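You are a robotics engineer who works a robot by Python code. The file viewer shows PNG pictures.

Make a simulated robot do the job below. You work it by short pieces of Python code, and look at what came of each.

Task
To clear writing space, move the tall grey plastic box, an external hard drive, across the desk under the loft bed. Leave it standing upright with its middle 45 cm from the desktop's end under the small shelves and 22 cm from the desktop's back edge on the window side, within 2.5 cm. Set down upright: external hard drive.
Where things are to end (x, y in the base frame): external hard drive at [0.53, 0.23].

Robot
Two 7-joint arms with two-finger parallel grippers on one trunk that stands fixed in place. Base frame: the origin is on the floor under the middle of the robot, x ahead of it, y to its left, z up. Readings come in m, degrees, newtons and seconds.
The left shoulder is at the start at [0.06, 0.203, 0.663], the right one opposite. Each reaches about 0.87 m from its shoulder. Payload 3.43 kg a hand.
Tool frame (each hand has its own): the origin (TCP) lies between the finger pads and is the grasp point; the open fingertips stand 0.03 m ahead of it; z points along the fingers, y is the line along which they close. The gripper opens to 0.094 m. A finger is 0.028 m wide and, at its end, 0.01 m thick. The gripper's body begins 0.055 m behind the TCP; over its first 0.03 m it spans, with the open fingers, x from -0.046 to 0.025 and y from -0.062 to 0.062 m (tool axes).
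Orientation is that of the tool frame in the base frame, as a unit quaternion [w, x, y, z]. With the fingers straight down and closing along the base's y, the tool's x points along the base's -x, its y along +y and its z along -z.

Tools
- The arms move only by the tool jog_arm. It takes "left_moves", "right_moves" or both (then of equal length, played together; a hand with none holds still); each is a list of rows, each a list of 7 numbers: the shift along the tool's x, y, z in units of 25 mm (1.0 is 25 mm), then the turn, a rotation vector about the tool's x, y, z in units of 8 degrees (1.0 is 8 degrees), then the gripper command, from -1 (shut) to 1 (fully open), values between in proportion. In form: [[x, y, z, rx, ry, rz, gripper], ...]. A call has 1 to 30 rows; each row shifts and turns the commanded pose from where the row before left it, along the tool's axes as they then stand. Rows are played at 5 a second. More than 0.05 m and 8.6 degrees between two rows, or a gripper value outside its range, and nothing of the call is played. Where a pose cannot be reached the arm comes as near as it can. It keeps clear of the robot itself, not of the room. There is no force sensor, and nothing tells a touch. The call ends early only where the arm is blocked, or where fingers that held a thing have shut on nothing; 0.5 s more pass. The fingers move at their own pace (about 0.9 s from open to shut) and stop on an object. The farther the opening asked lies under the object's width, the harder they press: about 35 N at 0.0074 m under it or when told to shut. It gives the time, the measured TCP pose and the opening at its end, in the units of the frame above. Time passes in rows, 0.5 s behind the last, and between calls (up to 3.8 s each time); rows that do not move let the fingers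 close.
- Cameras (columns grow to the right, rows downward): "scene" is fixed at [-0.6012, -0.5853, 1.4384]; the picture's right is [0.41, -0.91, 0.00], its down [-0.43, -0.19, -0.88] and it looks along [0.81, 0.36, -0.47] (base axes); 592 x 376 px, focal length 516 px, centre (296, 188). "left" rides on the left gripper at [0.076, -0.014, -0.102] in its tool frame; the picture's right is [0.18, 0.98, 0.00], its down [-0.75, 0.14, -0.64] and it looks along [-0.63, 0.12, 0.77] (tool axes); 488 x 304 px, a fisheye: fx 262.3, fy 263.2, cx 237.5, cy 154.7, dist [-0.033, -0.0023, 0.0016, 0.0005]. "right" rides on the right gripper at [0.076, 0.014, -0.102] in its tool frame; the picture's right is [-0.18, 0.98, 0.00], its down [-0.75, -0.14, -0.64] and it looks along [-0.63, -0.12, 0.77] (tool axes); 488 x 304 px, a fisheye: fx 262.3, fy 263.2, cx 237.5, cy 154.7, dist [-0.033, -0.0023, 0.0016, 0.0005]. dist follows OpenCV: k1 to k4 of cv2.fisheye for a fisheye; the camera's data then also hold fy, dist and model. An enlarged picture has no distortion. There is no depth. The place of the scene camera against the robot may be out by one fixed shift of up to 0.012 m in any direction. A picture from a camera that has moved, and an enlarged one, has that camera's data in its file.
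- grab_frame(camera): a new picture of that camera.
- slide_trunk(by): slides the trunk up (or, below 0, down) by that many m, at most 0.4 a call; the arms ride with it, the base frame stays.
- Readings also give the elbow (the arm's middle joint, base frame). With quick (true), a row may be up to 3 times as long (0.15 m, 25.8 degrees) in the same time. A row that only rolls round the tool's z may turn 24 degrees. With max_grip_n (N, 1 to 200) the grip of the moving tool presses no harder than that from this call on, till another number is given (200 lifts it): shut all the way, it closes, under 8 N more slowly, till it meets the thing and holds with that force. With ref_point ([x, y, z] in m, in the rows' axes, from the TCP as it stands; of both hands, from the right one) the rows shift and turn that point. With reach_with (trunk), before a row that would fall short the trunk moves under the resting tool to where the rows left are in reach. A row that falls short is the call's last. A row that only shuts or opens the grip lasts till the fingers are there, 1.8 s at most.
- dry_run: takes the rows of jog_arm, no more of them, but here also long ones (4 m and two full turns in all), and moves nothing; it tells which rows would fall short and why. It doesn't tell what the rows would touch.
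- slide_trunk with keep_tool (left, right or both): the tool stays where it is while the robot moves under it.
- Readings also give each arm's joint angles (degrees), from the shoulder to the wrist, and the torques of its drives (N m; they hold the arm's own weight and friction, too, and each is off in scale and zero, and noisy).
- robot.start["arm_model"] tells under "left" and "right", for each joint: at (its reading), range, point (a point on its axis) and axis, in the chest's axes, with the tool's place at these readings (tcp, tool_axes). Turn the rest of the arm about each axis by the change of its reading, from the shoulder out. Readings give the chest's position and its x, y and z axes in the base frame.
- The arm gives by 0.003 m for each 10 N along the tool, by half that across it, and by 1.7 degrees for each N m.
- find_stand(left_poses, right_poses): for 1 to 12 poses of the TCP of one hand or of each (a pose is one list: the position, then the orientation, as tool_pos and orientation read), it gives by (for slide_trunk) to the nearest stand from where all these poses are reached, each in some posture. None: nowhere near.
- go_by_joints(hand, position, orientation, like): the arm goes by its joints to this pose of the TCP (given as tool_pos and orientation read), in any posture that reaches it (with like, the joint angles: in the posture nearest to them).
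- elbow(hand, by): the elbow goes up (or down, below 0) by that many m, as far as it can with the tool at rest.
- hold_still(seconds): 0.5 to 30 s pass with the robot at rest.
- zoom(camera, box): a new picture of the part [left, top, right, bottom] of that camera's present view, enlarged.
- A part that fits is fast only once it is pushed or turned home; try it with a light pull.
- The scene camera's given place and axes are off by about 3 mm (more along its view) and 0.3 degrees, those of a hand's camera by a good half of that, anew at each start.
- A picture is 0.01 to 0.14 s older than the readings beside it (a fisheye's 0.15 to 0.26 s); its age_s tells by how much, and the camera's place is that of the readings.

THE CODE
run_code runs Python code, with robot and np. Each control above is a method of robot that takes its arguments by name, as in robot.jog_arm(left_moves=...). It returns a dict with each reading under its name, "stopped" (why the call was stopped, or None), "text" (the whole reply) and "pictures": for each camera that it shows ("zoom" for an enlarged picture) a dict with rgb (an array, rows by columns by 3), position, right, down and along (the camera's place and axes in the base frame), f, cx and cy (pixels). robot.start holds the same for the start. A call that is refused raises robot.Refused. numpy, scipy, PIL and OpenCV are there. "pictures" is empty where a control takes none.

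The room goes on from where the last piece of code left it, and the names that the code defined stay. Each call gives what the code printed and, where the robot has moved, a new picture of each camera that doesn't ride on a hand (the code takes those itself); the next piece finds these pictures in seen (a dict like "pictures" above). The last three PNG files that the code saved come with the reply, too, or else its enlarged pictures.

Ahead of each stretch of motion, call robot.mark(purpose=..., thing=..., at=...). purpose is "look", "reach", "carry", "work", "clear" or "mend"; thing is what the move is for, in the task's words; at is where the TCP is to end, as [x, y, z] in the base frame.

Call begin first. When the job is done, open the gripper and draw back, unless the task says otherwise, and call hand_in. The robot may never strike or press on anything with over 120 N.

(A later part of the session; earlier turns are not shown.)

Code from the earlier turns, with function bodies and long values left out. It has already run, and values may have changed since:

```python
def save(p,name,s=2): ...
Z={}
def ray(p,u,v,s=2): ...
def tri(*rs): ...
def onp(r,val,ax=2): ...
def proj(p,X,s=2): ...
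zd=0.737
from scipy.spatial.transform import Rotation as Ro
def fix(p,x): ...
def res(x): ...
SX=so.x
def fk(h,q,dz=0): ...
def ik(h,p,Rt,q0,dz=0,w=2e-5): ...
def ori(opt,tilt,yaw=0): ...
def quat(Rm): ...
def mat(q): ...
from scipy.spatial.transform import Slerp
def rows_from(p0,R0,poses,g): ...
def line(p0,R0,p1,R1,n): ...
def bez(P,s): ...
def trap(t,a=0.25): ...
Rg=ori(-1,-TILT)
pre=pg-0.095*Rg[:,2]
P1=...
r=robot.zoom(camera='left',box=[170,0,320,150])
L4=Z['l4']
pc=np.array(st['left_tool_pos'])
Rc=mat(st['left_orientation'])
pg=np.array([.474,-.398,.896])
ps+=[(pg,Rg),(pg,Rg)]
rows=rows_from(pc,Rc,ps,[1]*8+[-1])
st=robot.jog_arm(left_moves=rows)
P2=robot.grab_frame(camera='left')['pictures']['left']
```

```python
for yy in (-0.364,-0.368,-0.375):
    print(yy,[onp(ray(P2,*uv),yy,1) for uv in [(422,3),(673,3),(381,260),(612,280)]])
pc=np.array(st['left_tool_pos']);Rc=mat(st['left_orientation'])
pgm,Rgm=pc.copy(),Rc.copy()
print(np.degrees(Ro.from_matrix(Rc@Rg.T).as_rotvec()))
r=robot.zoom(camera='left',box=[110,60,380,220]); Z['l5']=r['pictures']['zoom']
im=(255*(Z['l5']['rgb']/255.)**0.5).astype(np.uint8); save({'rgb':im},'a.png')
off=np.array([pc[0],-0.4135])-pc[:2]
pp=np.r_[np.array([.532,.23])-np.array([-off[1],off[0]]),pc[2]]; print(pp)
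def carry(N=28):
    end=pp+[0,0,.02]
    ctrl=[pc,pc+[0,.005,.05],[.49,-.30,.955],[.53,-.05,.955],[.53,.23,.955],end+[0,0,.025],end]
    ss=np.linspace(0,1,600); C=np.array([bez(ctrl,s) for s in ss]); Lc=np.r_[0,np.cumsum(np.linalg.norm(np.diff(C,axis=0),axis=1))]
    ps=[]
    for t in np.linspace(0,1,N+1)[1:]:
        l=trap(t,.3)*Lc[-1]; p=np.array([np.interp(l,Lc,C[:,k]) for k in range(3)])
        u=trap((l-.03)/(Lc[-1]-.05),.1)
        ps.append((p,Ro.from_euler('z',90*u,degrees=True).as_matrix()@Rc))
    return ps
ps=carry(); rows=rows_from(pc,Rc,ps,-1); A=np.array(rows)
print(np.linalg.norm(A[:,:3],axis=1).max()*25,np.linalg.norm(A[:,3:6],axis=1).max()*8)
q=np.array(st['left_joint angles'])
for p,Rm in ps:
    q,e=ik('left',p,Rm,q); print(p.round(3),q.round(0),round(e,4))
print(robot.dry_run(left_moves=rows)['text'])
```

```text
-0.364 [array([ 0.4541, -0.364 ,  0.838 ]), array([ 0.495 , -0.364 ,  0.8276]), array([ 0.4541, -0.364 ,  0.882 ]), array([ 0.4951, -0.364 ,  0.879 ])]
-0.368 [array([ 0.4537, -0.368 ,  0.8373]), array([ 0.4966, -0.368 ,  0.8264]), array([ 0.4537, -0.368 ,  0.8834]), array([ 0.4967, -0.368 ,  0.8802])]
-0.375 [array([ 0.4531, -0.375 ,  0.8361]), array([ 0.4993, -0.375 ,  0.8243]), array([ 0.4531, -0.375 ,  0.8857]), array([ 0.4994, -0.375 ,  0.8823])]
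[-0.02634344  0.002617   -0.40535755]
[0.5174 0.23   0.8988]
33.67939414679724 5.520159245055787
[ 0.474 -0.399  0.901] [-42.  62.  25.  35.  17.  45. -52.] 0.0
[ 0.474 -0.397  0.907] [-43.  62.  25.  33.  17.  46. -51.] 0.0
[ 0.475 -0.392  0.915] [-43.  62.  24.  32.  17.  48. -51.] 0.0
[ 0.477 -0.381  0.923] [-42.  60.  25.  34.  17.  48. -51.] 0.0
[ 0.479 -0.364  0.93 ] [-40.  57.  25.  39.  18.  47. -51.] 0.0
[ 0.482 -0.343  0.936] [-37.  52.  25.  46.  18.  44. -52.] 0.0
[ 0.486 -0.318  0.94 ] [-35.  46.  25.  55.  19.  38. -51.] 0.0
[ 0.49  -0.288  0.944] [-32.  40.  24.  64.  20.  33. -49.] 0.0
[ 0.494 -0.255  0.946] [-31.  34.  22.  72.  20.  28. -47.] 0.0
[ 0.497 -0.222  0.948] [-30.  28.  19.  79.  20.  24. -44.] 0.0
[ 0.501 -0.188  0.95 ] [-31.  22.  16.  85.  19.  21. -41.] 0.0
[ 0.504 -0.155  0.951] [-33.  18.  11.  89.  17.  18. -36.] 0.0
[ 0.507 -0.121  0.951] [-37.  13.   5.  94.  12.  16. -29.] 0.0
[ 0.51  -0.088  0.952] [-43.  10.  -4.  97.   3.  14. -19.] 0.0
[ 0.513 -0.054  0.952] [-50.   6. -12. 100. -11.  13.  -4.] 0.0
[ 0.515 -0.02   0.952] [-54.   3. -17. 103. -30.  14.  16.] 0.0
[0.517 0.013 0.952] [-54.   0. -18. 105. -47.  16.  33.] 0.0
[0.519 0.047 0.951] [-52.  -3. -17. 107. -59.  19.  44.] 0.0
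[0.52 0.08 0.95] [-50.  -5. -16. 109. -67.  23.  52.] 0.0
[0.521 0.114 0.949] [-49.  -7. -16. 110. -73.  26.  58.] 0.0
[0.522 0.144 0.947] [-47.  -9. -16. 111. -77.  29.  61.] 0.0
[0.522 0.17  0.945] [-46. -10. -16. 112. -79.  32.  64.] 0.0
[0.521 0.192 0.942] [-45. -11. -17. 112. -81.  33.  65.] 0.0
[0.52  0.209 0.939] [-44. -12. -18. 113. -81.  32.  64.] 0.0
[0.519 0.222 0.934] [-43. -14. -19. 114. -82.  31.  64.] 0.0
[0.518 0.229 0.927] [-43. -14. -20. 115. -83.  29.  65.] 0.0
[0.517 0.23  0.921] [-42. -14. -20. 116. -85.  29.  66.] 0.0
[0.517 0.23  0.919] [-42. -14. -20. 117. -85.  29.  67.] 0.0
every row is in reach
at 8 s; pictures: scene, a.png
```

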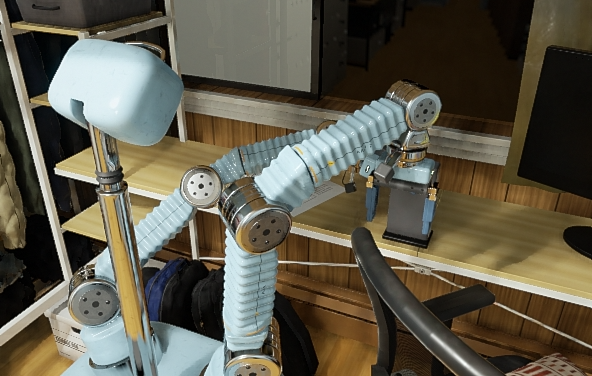

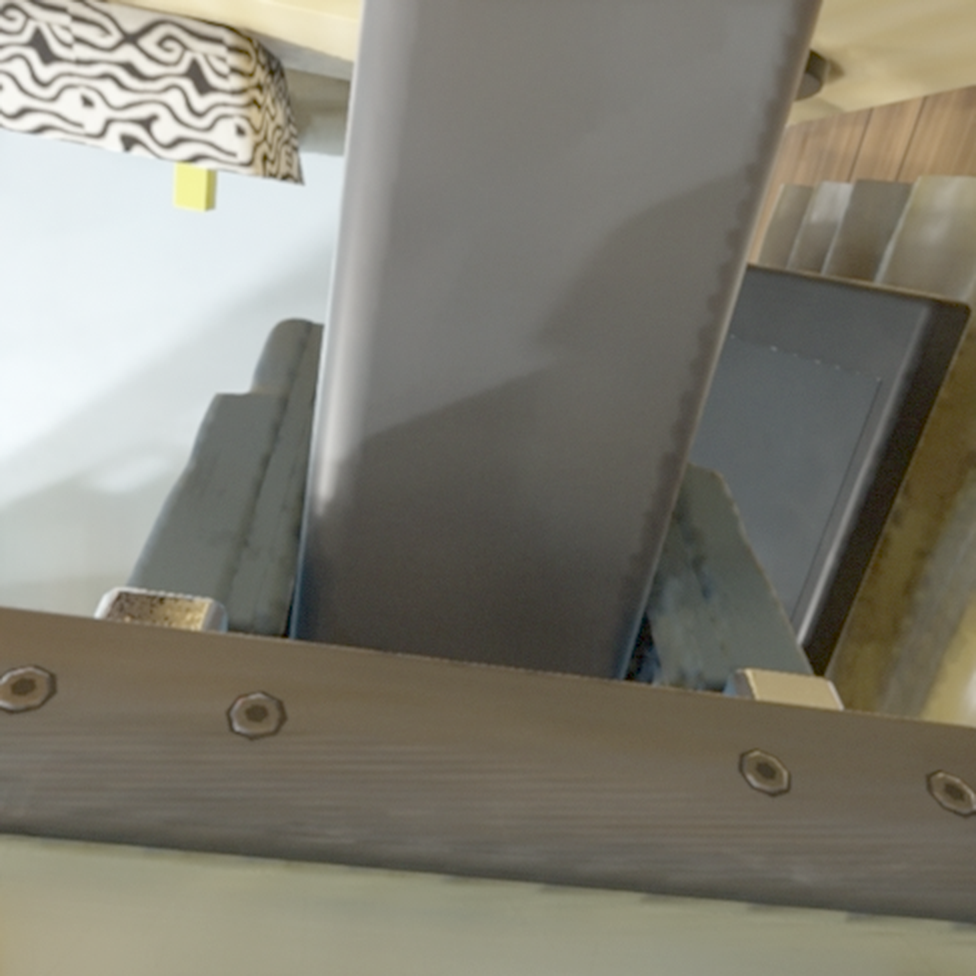

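```python
pl=pc+[0.002,.02,.032]
ps=[(bez([pc,pc+[0,0,.02],pl],trap(t,.35)),Rc) for t in np.linspace(0,1,6)[1:]]
robot.mark(purpose='carry',thing='external hard drive',at=[float(v) for v in pp])
st=robot.jog_arm(left_moves=rows_from(pc,Rc,ps,-1)); print(st['text'])
P3=robot.grab_frame(camera='left')['pictures']['left']; save(P3,'a.png')
Z['s9']=robot.zoom(camera='scene',box=[350,140,470,260])['pictures']['zoom']; save(Z['s9'],'b.png')
Z['r9']=robot.zoom(camera='right',box=[210,125,340,210])['pictures']['zoom']; save(Z['r9'],'c.png')
```

```text
t: 9.6
left_tool_pos: [0.4776, -0.381, 0.9296]
left_orientation: [0.419, 0.571, 0.566, -0.421]
left_opening: 0.0494
left_joint angles: [-42.4, 60.4, 24.2, 31.5, 16.6, 49.8, -49.8]
left_joint torques: [-6.28, -24.14, 4.51, -8.35, 1.45, -1.79, -0.02]
left_elbow: [0.2792, 0.0423, 0.8703]
right_tool_pos: [0.2314, -0.433, 0.9485]
right_orientation: [-0.001, 0.0, 1.0, 0.001]
right_opening: 0.0941
right_joint angles: [59.2, -20.7, 21.7, 74.8, -8.8, 111.8, -42.2]
right_joint torques: [-1.01, -5.2, 1.29, -5.82, 0.02, 0.05, -0.01]
right_elbow: [0.0276, -0.2406, 1.0052]
left joints allow a turn about the tool's z of: [130.0, -230.0]
trunk travel left (down, up): [-0.218, 0.032]
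chest position: [0.0011, 0.0001, 0.6619]
chest axes: [[1.0, 0.0, -0.0022], [0.0, 1.0, 0.002], [0.0022, -0.002, 1.0]]
at 10 s; pictures: scene, a.png, b.png, c.png
```

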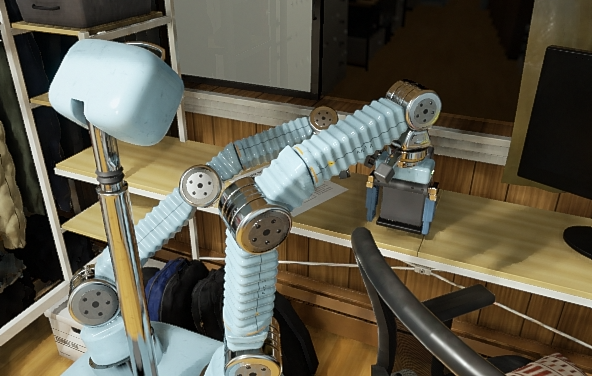

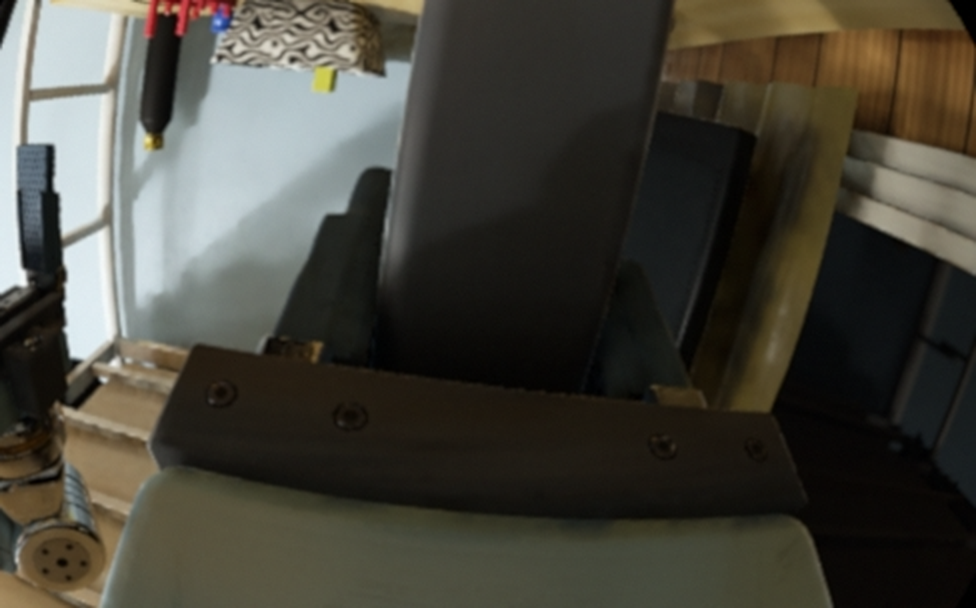

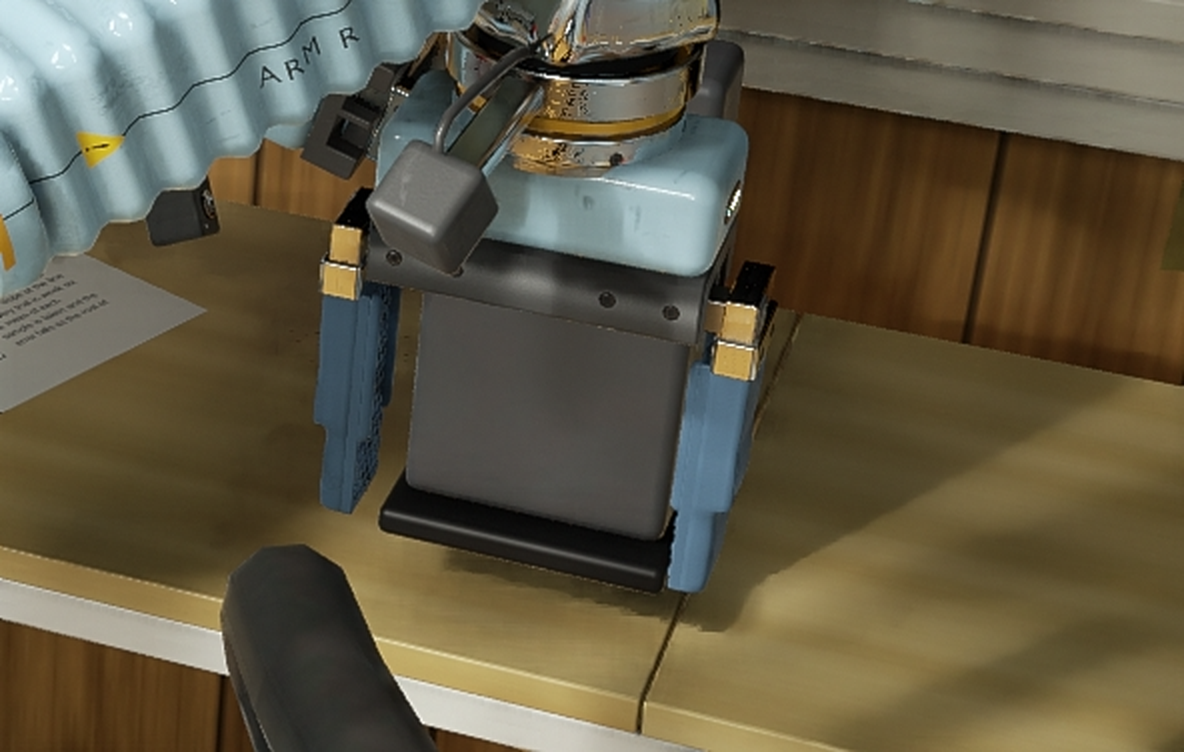

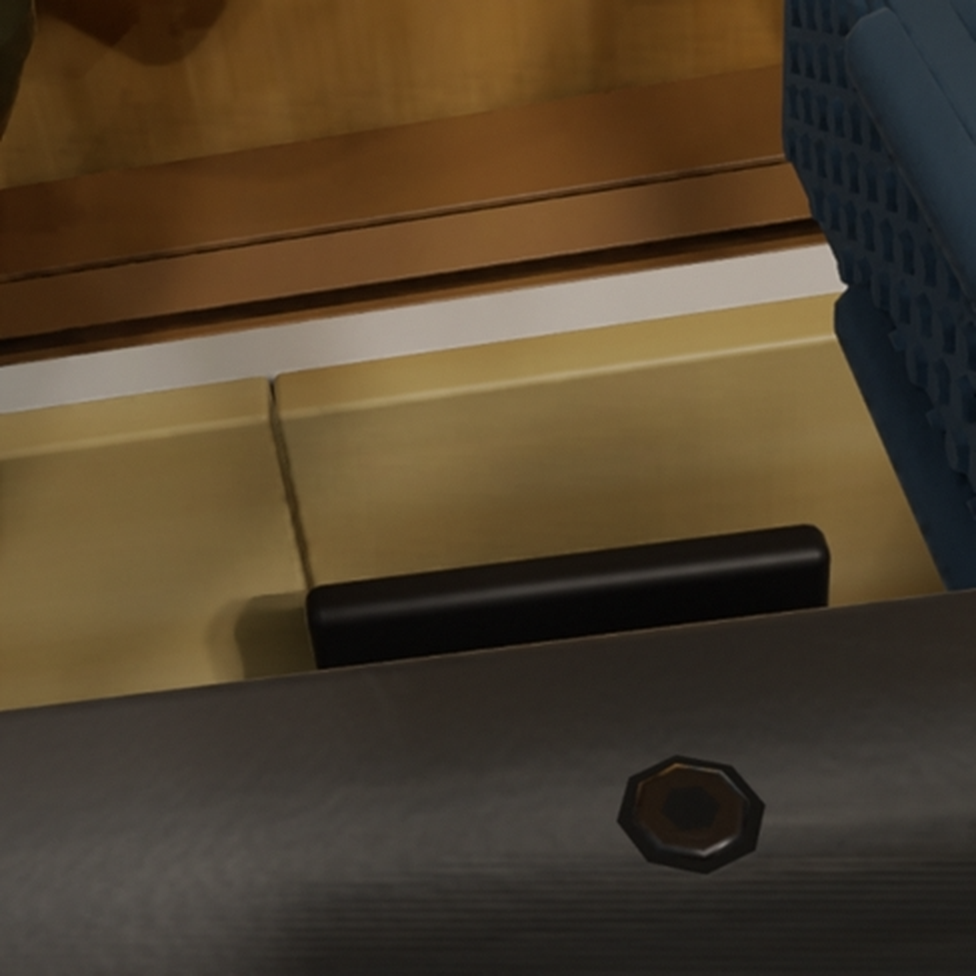

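```python
pc=np.array(st['left_tool_pos']);Rc=mat(st['left_orientation'])
def carry(N=25):
    end=pp+[0,0,.018]
    ctrl=[pc,pc+[0.003,.04,.025],[.50,-.25,.955],[.525,-.02,.955],[.52,.21,.955],end+[0,0,.025],end]
    ss=np.linspace(0,1,600); C=np.array([bez(ctrl,s) for s in ss]); Lc=np.r_[0,np.cumsum(np.linalg.norm(np.diff(C,axis=0),axis=1))]
    ps=[]
    for t in np.linspace(0,1,N+1)[1:]:
        l=trap(t,.3)*Lc[-1]; p=np.array([np.interp(l,Lc,C[:,k]) for k in range(3)])
        u=trap(l/(Lc[-1]-.01),.08)
        ps.append((p,Ro.from_euler('z',90*u,degrees=True).as_matrix()@Rc))
    return ps
rows=rows_from(pc,Rc,carry(),-1); A=np.array(rows)
print(np.linalg.norm(A[:,:3],axis=1).max()*25,np.linalg.norm(A[:,3:6],axis=1).max()*8)
d=robot.dry_run(left_moves=rows)['text']; print(d)
if 'every row' in d:
    st=robot.jog_arm(left_moves=rows); print(st['text'])
    P4=robot.grab_frame(camera='left')['pictures']['left']; save(P4,'a.png')
    Z['s10']=robot.zoom(camera='scene',box=[140,70,270,200])['pictures']['zoom']; save(Z['s10'],'b.png')
    Z['r10']=robot.zoom(camera='right',box=[400,110,488,240])['pictures']['zoom']; save(Z['r10'],'c.png')
```

```text
35.840590175974135 5.680631517002552
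every row is in reach
t: 15.4
left_tool_pos: [0.5138, 0.232, 0.9139]
left_orientation: [0.594, 0.0, 0.804, -0.004]
left_opening: 0.0494
left_joint angles: [-41.6, -15.2, -19.5, 117.6, -85.6, 28.7, 67.5]
left_joint torques: [-3.75, -2.5, 5.62, -9.76, -0.97, -1.02, -0.05]
left_elbow: [0.0264, 0.3627, 0.9685]
right_tool_pos: [0.2309, -0.4323, 0.9495]
right_orientation: [-0.001, 0.0, 1.0, 0.0]
right_opening: 0.0941
right_joint angles: [59.3, -20.6, 21.7, 74.8, -8.9, 111.7, -42.2]
right_joint torques: [-1.02, -5.12, 1.28, -5.92, 0.02, 0.01, -0.04]
right_elbow: [0.024, -0.2364, 1.0045]
left joints allow a turn about the tool's z of: [240.0, -100.0]
trunk travel left (down, up): [-0.218, 0.032]
chest position: [0.0018, -0.0003, 0.6623]
chest axes: [[1.0, 0.0, -0.0014], [0.0, 1.0, -0.0002], [0.0014, 0.0002, 1.0]]
at 15 s; pictures: scene, a.png, b.png, c.png
```

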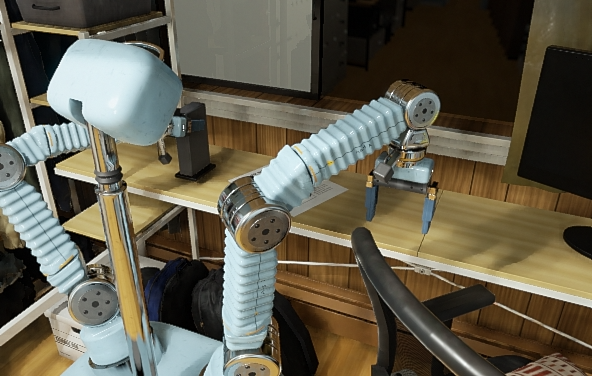

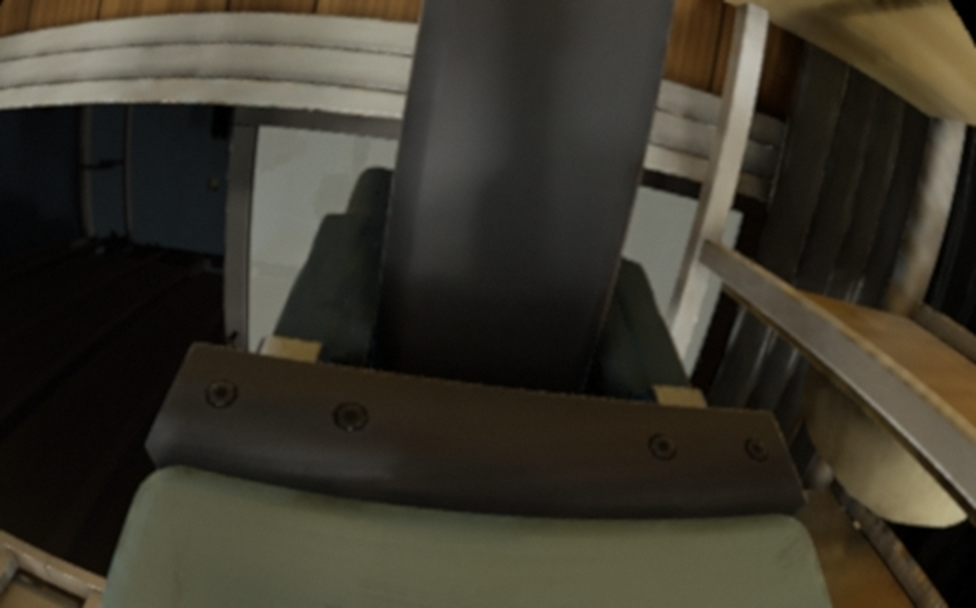

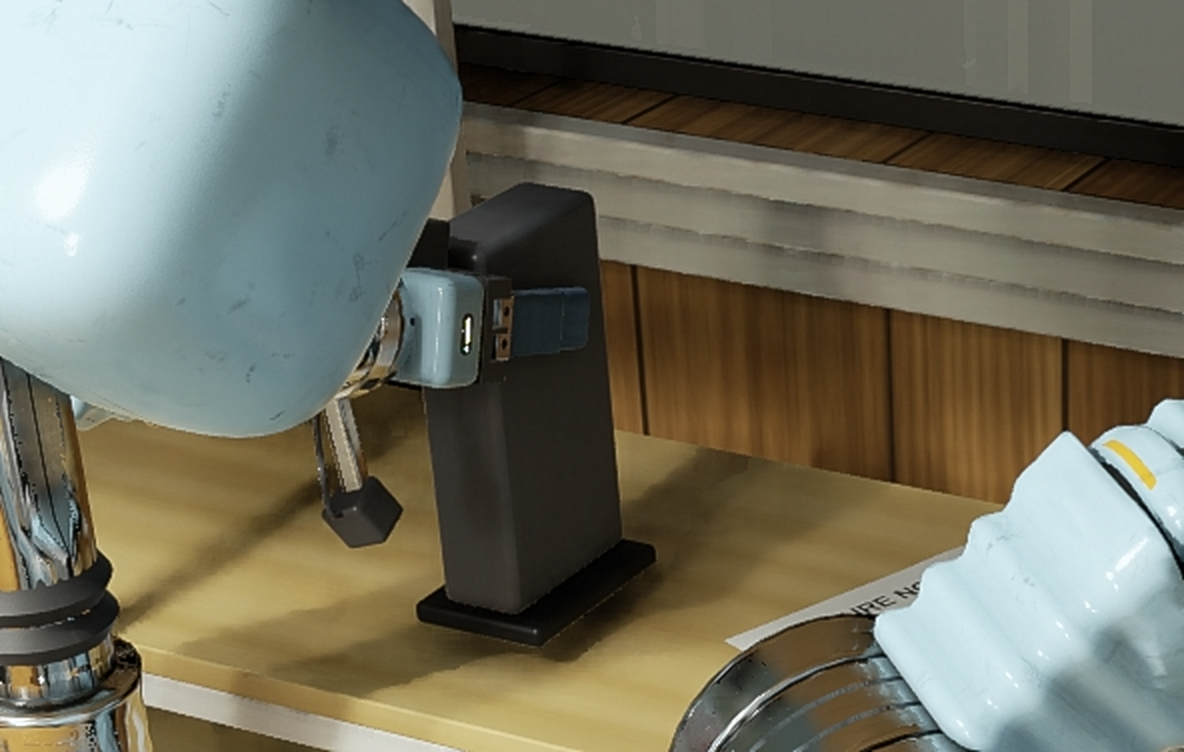

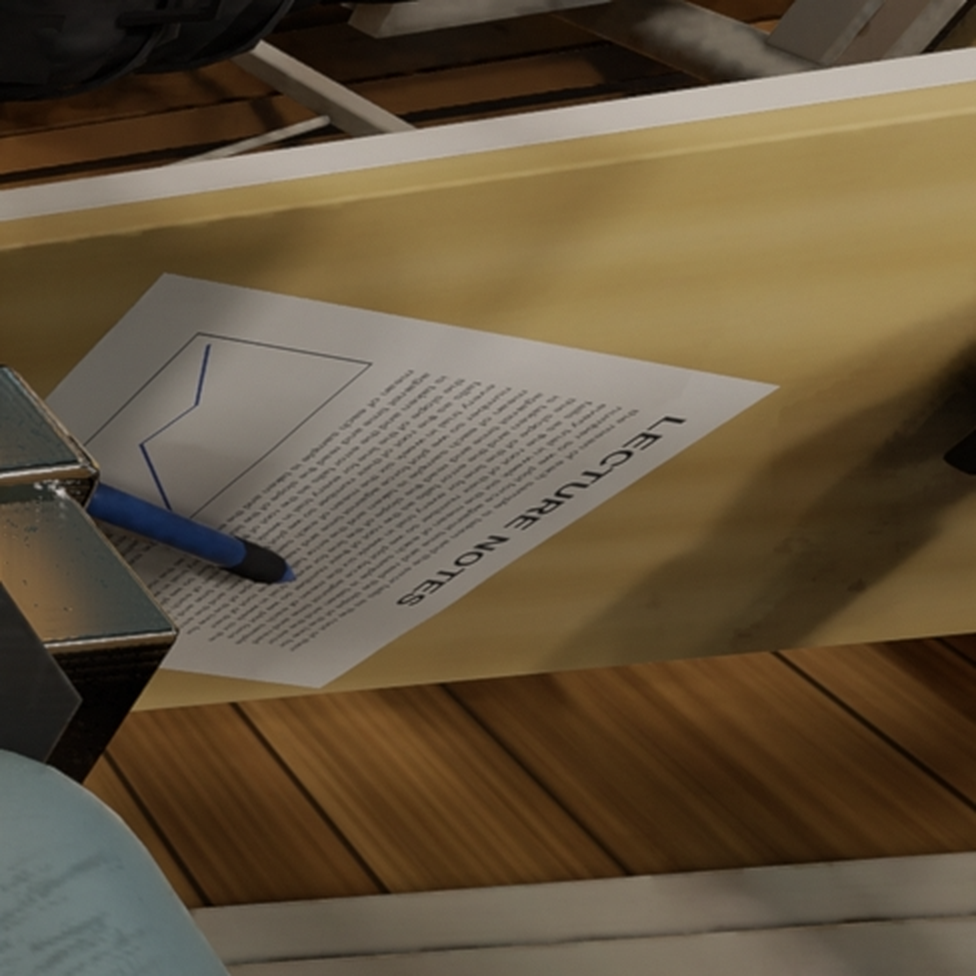

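```python
pc=np.array(st['left_tool_pos']);Rc=mat(st['left_orientation'])
S10=fix(Z['s10'],SX); h=pc[2]-pgm[2]; print('height',h)
C=[onp(ray(S10,*uv),zd+h+.001) for uv in [(417,620),(540,646),(657,560)]]; print(C,(C[0]+C[2])/2)
print(onp(ray(Z['r10'],944,460),zd+h+.001))
Rp=Ro.from_euler('z',90,degrees=True).as_matrix()@Rgm
print(np.degrees(Ro.from_matrix(Rc@Rp.T).as_rotvec()))
```

```text
height 0.015100000000000002
[array([0.4826, 0.2732, 0.7531]), array([0.4842, 0.2011, 0.7531]), array([0.5916, 0.2   , 0.7531])] [0.5371 0.2366 0.7531]
[0.5894 0.2039 0.7531]
[-0.36561182  0.11321963  0.13252212]
at 15 s; pictures: none, as the robot has not moved
```

```python
pe=np.array([pc[0],pc[1]-.002,pgm[2]-.002])
sl=Slerp([0,1],Ro.from_matrix([Rc,Rp]))
ps=[(pc+(pe-pc)*s,sl(min(1,s*1.5)).as_matrix()) for s in (.2,.48,.72,.88,1)]
robot.mark(purpose='carry',thing='external hard drive',at=[float(v) for v in pe])
st=robot.jog_arm(left_moves=rows_from(pc,Rc,ps,-1)); print(st['text'])
Z['s11']=robot.zoom(camera='scene',box=[140,70,270,200])['pictures']['zoom']; save(Z['s11'],'b.png')
```

```text
t: 16.7
left_tool_pos: [0.5132, 0.2296, 0.898]
left_orientation: [0.595, 0.003, 0.804, 0.0]
left_opening: 0.0494
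left_joint angles: [-40.5, -14.8, -19.5, 120.3, -91.7, 27.6, 73.6]
left_joint torques: [-2.35, 0.42, 3.65, -5.18, -0.35, -0.55, -0.11]
left_elbow: [0.0249, 0.3608, 0.9668]
right_tool_pos: [0.2306, -0.4325, 0.9495]
right_orientation: [-0.001, 0.0, 1.0, 0.0]
right_opening: 0.0941
right_joint angles: [59.3, -20.6, 21.7, 74.9, -8.9, 111.6, -42.2]
right_joint torques: [-0.97, -4.89, 1.59, -5.67, -0.03, -0.06, 0.01]
right_elbow: [0.024, -0.2364, 1.0045]
left joints allow a turn about the tool's z of: [240.0, -90.0]
trunk travel left (down, up): [-0.218, 0.032]
chest position: [0.0015, -0.0004, 0.6626]
chest axes: [[1.0, 0.0, -0.0008], [0.0, 1.0, 0.0], [0.0008, 0.0, 1.0]]
at 17 s; pictures: scene, b.png
```

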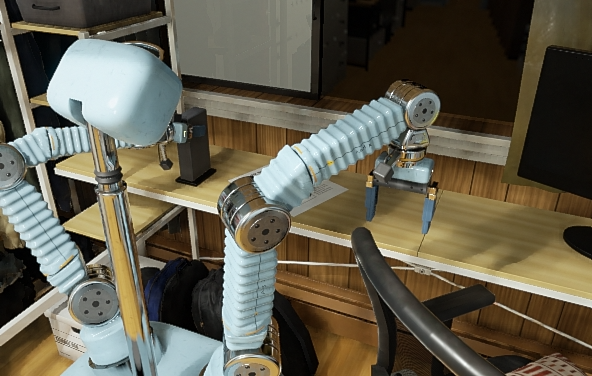

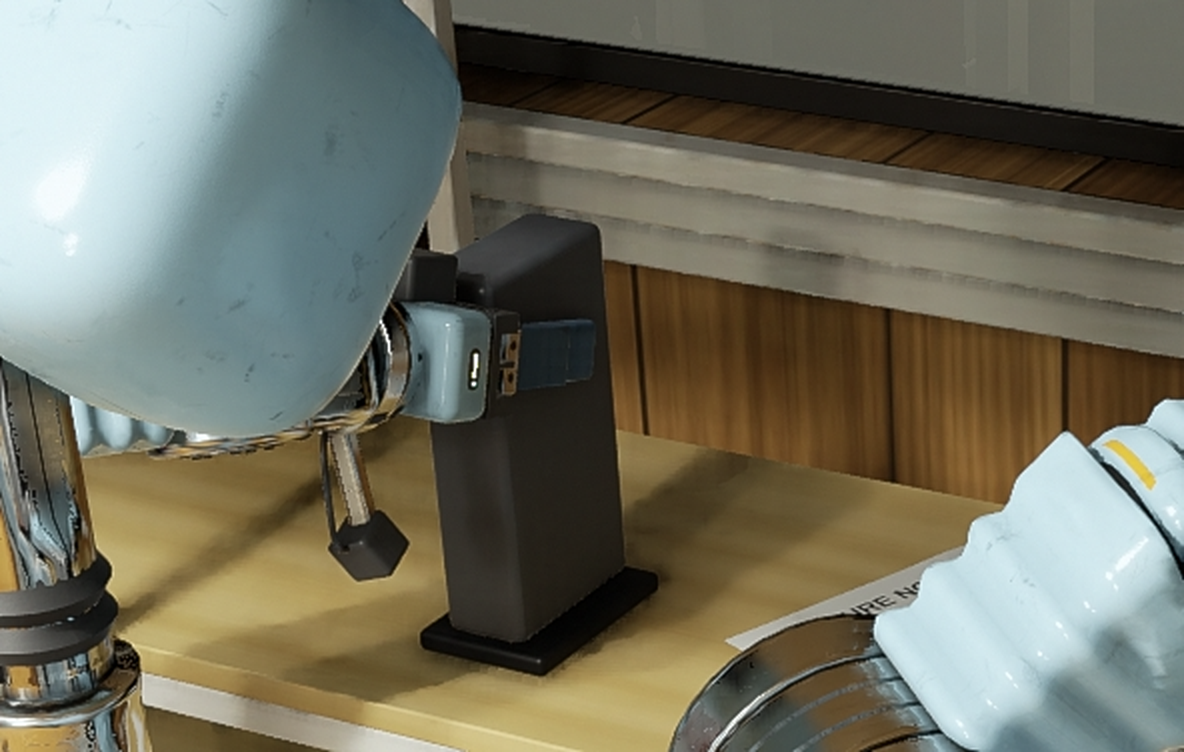

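```python
pc=np.array(st['left_tool_pos']);Rc=mat(st['left_orientation'])
pb=pc-0.135*Rc[:,2]+[0,0,.025]
ps=[(pc,Rc)]+[(pc+(pb-pc)*trap(t,.3),Rc) for t in np.linspace(0,1,9)[1:]]
rows=rows_from(pc,Rc,ps,1); rows[0]=[0,0,0,0,0,0,1]
d=robot.dry_run(left_moves=rows)['text']; print(d)
if 'every row' in d:
    robot.mark(purpose='clear',thing='external hard drive',at=[float(v) for v in pb])
    st=robot.jog_arm(left_moves=rows); print(st['text'])
    P5=robot.grab_frame(camera='left')['pictures']['left']; save(P5,'a.png')
    Z['s12']=robot.zoom(camera='scene',box=[140,70,270,200])['pictures']['zoom']; save(Z['s12'],'b.png')
    Z['s13']=robot.zoom(camera='scene',box=[40,90,260,220])['pictures']['zoom']; save(Z['s13'],'c.png')
```

```text
every row is in reach
t: 19.9
left_tool_pos: [0.3841, 0.229, 0.9605]
left_orientation: [0.595, 0.002, 0.804, -0.002]
left_opening: 0.094
left_joint angles: [-46.3, -33.2, -4.4, 122.6, -70.9, 50.5, 54.7]
left_joint torques: [-0.23, 3.95, 2.84, -5.91, -0.68, -0.75, 0.03]
left_elbow: [-0.0479, 0.4162, 0.9114]
right_tool_pos: [0.2305, -0.4324, 0.9495]
right_orientation: [-0.001, 0.0, 1.0, 0.0]
right_opening: 0.0941
right_joint angles: [59.3, -20.5, 21.7, 74.8, -8.9, 111.7, -42.2]
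right_joint torques: [-0.99, -5.1, 1.24, -5.88, 0.03, 0.0, -0.02]
right_elbow: [0.024, -0.2364, 1.0045]
left joints allow a turn about the tool's z of: [230.0, -220.0]
trunk travel left (down, up): [-0.218, 0.032]
chest position: [0.0013, -0.0004, 0.6623]
chest axes: [[1.0, 0.0, -0.0007], [0.0, 1.0, -0.0001], [0.0007, 0.0001, 1.0]]
at 20 s; pictures: scene, a.png, b.png, c.png
```

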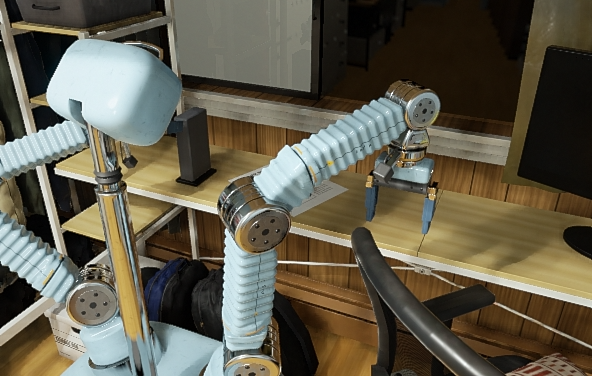

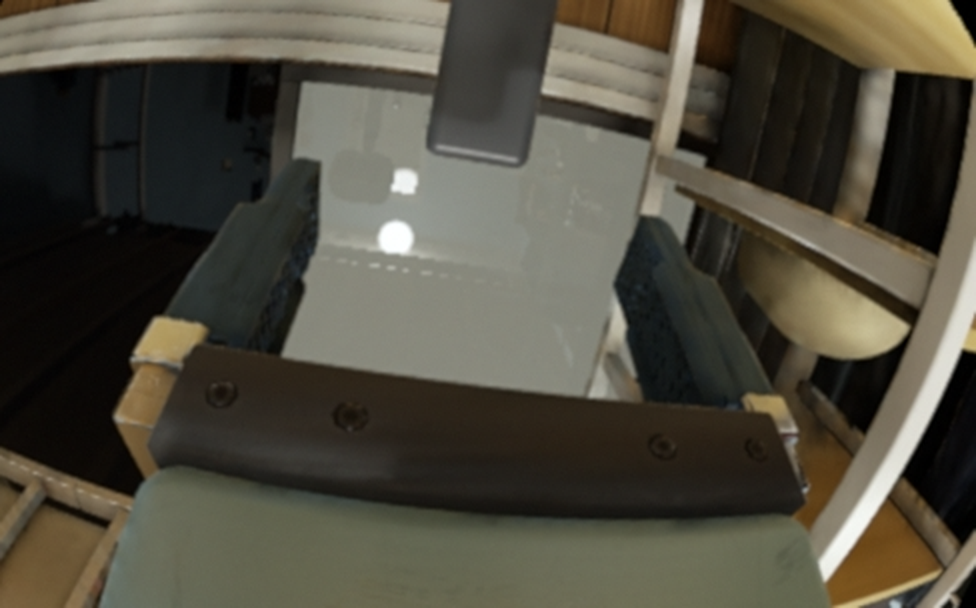

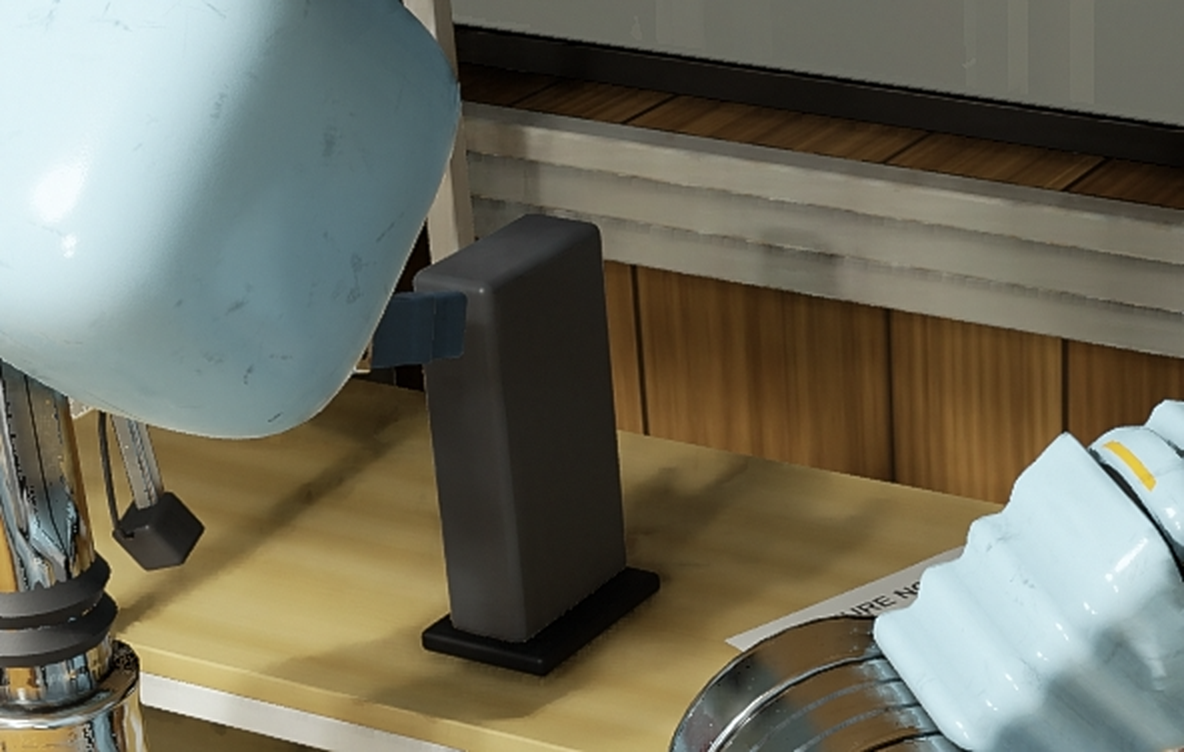

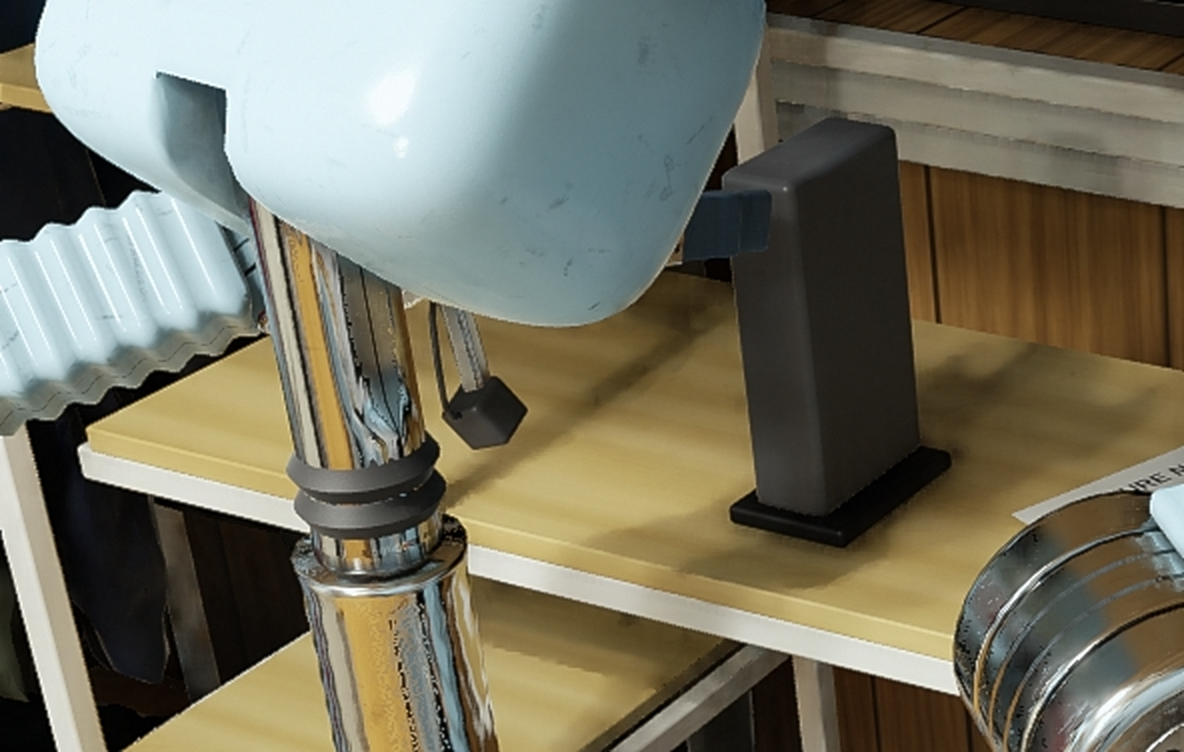

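```python
S13=fix(Z['s13'],SX)
c=(onp(ray(S13,730,521),zd+.001)+onp(ray(S13,952,466),zd+.001))/2
e=[onp(ray(S13,*uv),zd) for uv in [(86,429),(265,338)]]; b=[onp(ray(S13,*uv),zd) for uv in [(920,321),(1180,369)]]
print(c,e,b); print('from end',np.mean([x[1] for x in e])-c[1],'from back',np.mean([x[0] for x in b])-c[0])
```

```text
[0.53575 0.2347  0.738  ] [array([0.4263, 0.6804, 0.737 ]), array([0.5691, 0.6808, 0.737 ])] [array([0.759 , 0.3255, 0.737 ]), array([0.7617, 0.1426, 0.737 ])]
from end 0.44589999999999996 from back 0.22460000000000002
at 20 s; pictures: none, as the robot has not moved
```

Request:
hand_in()

```text
Handed in.
```

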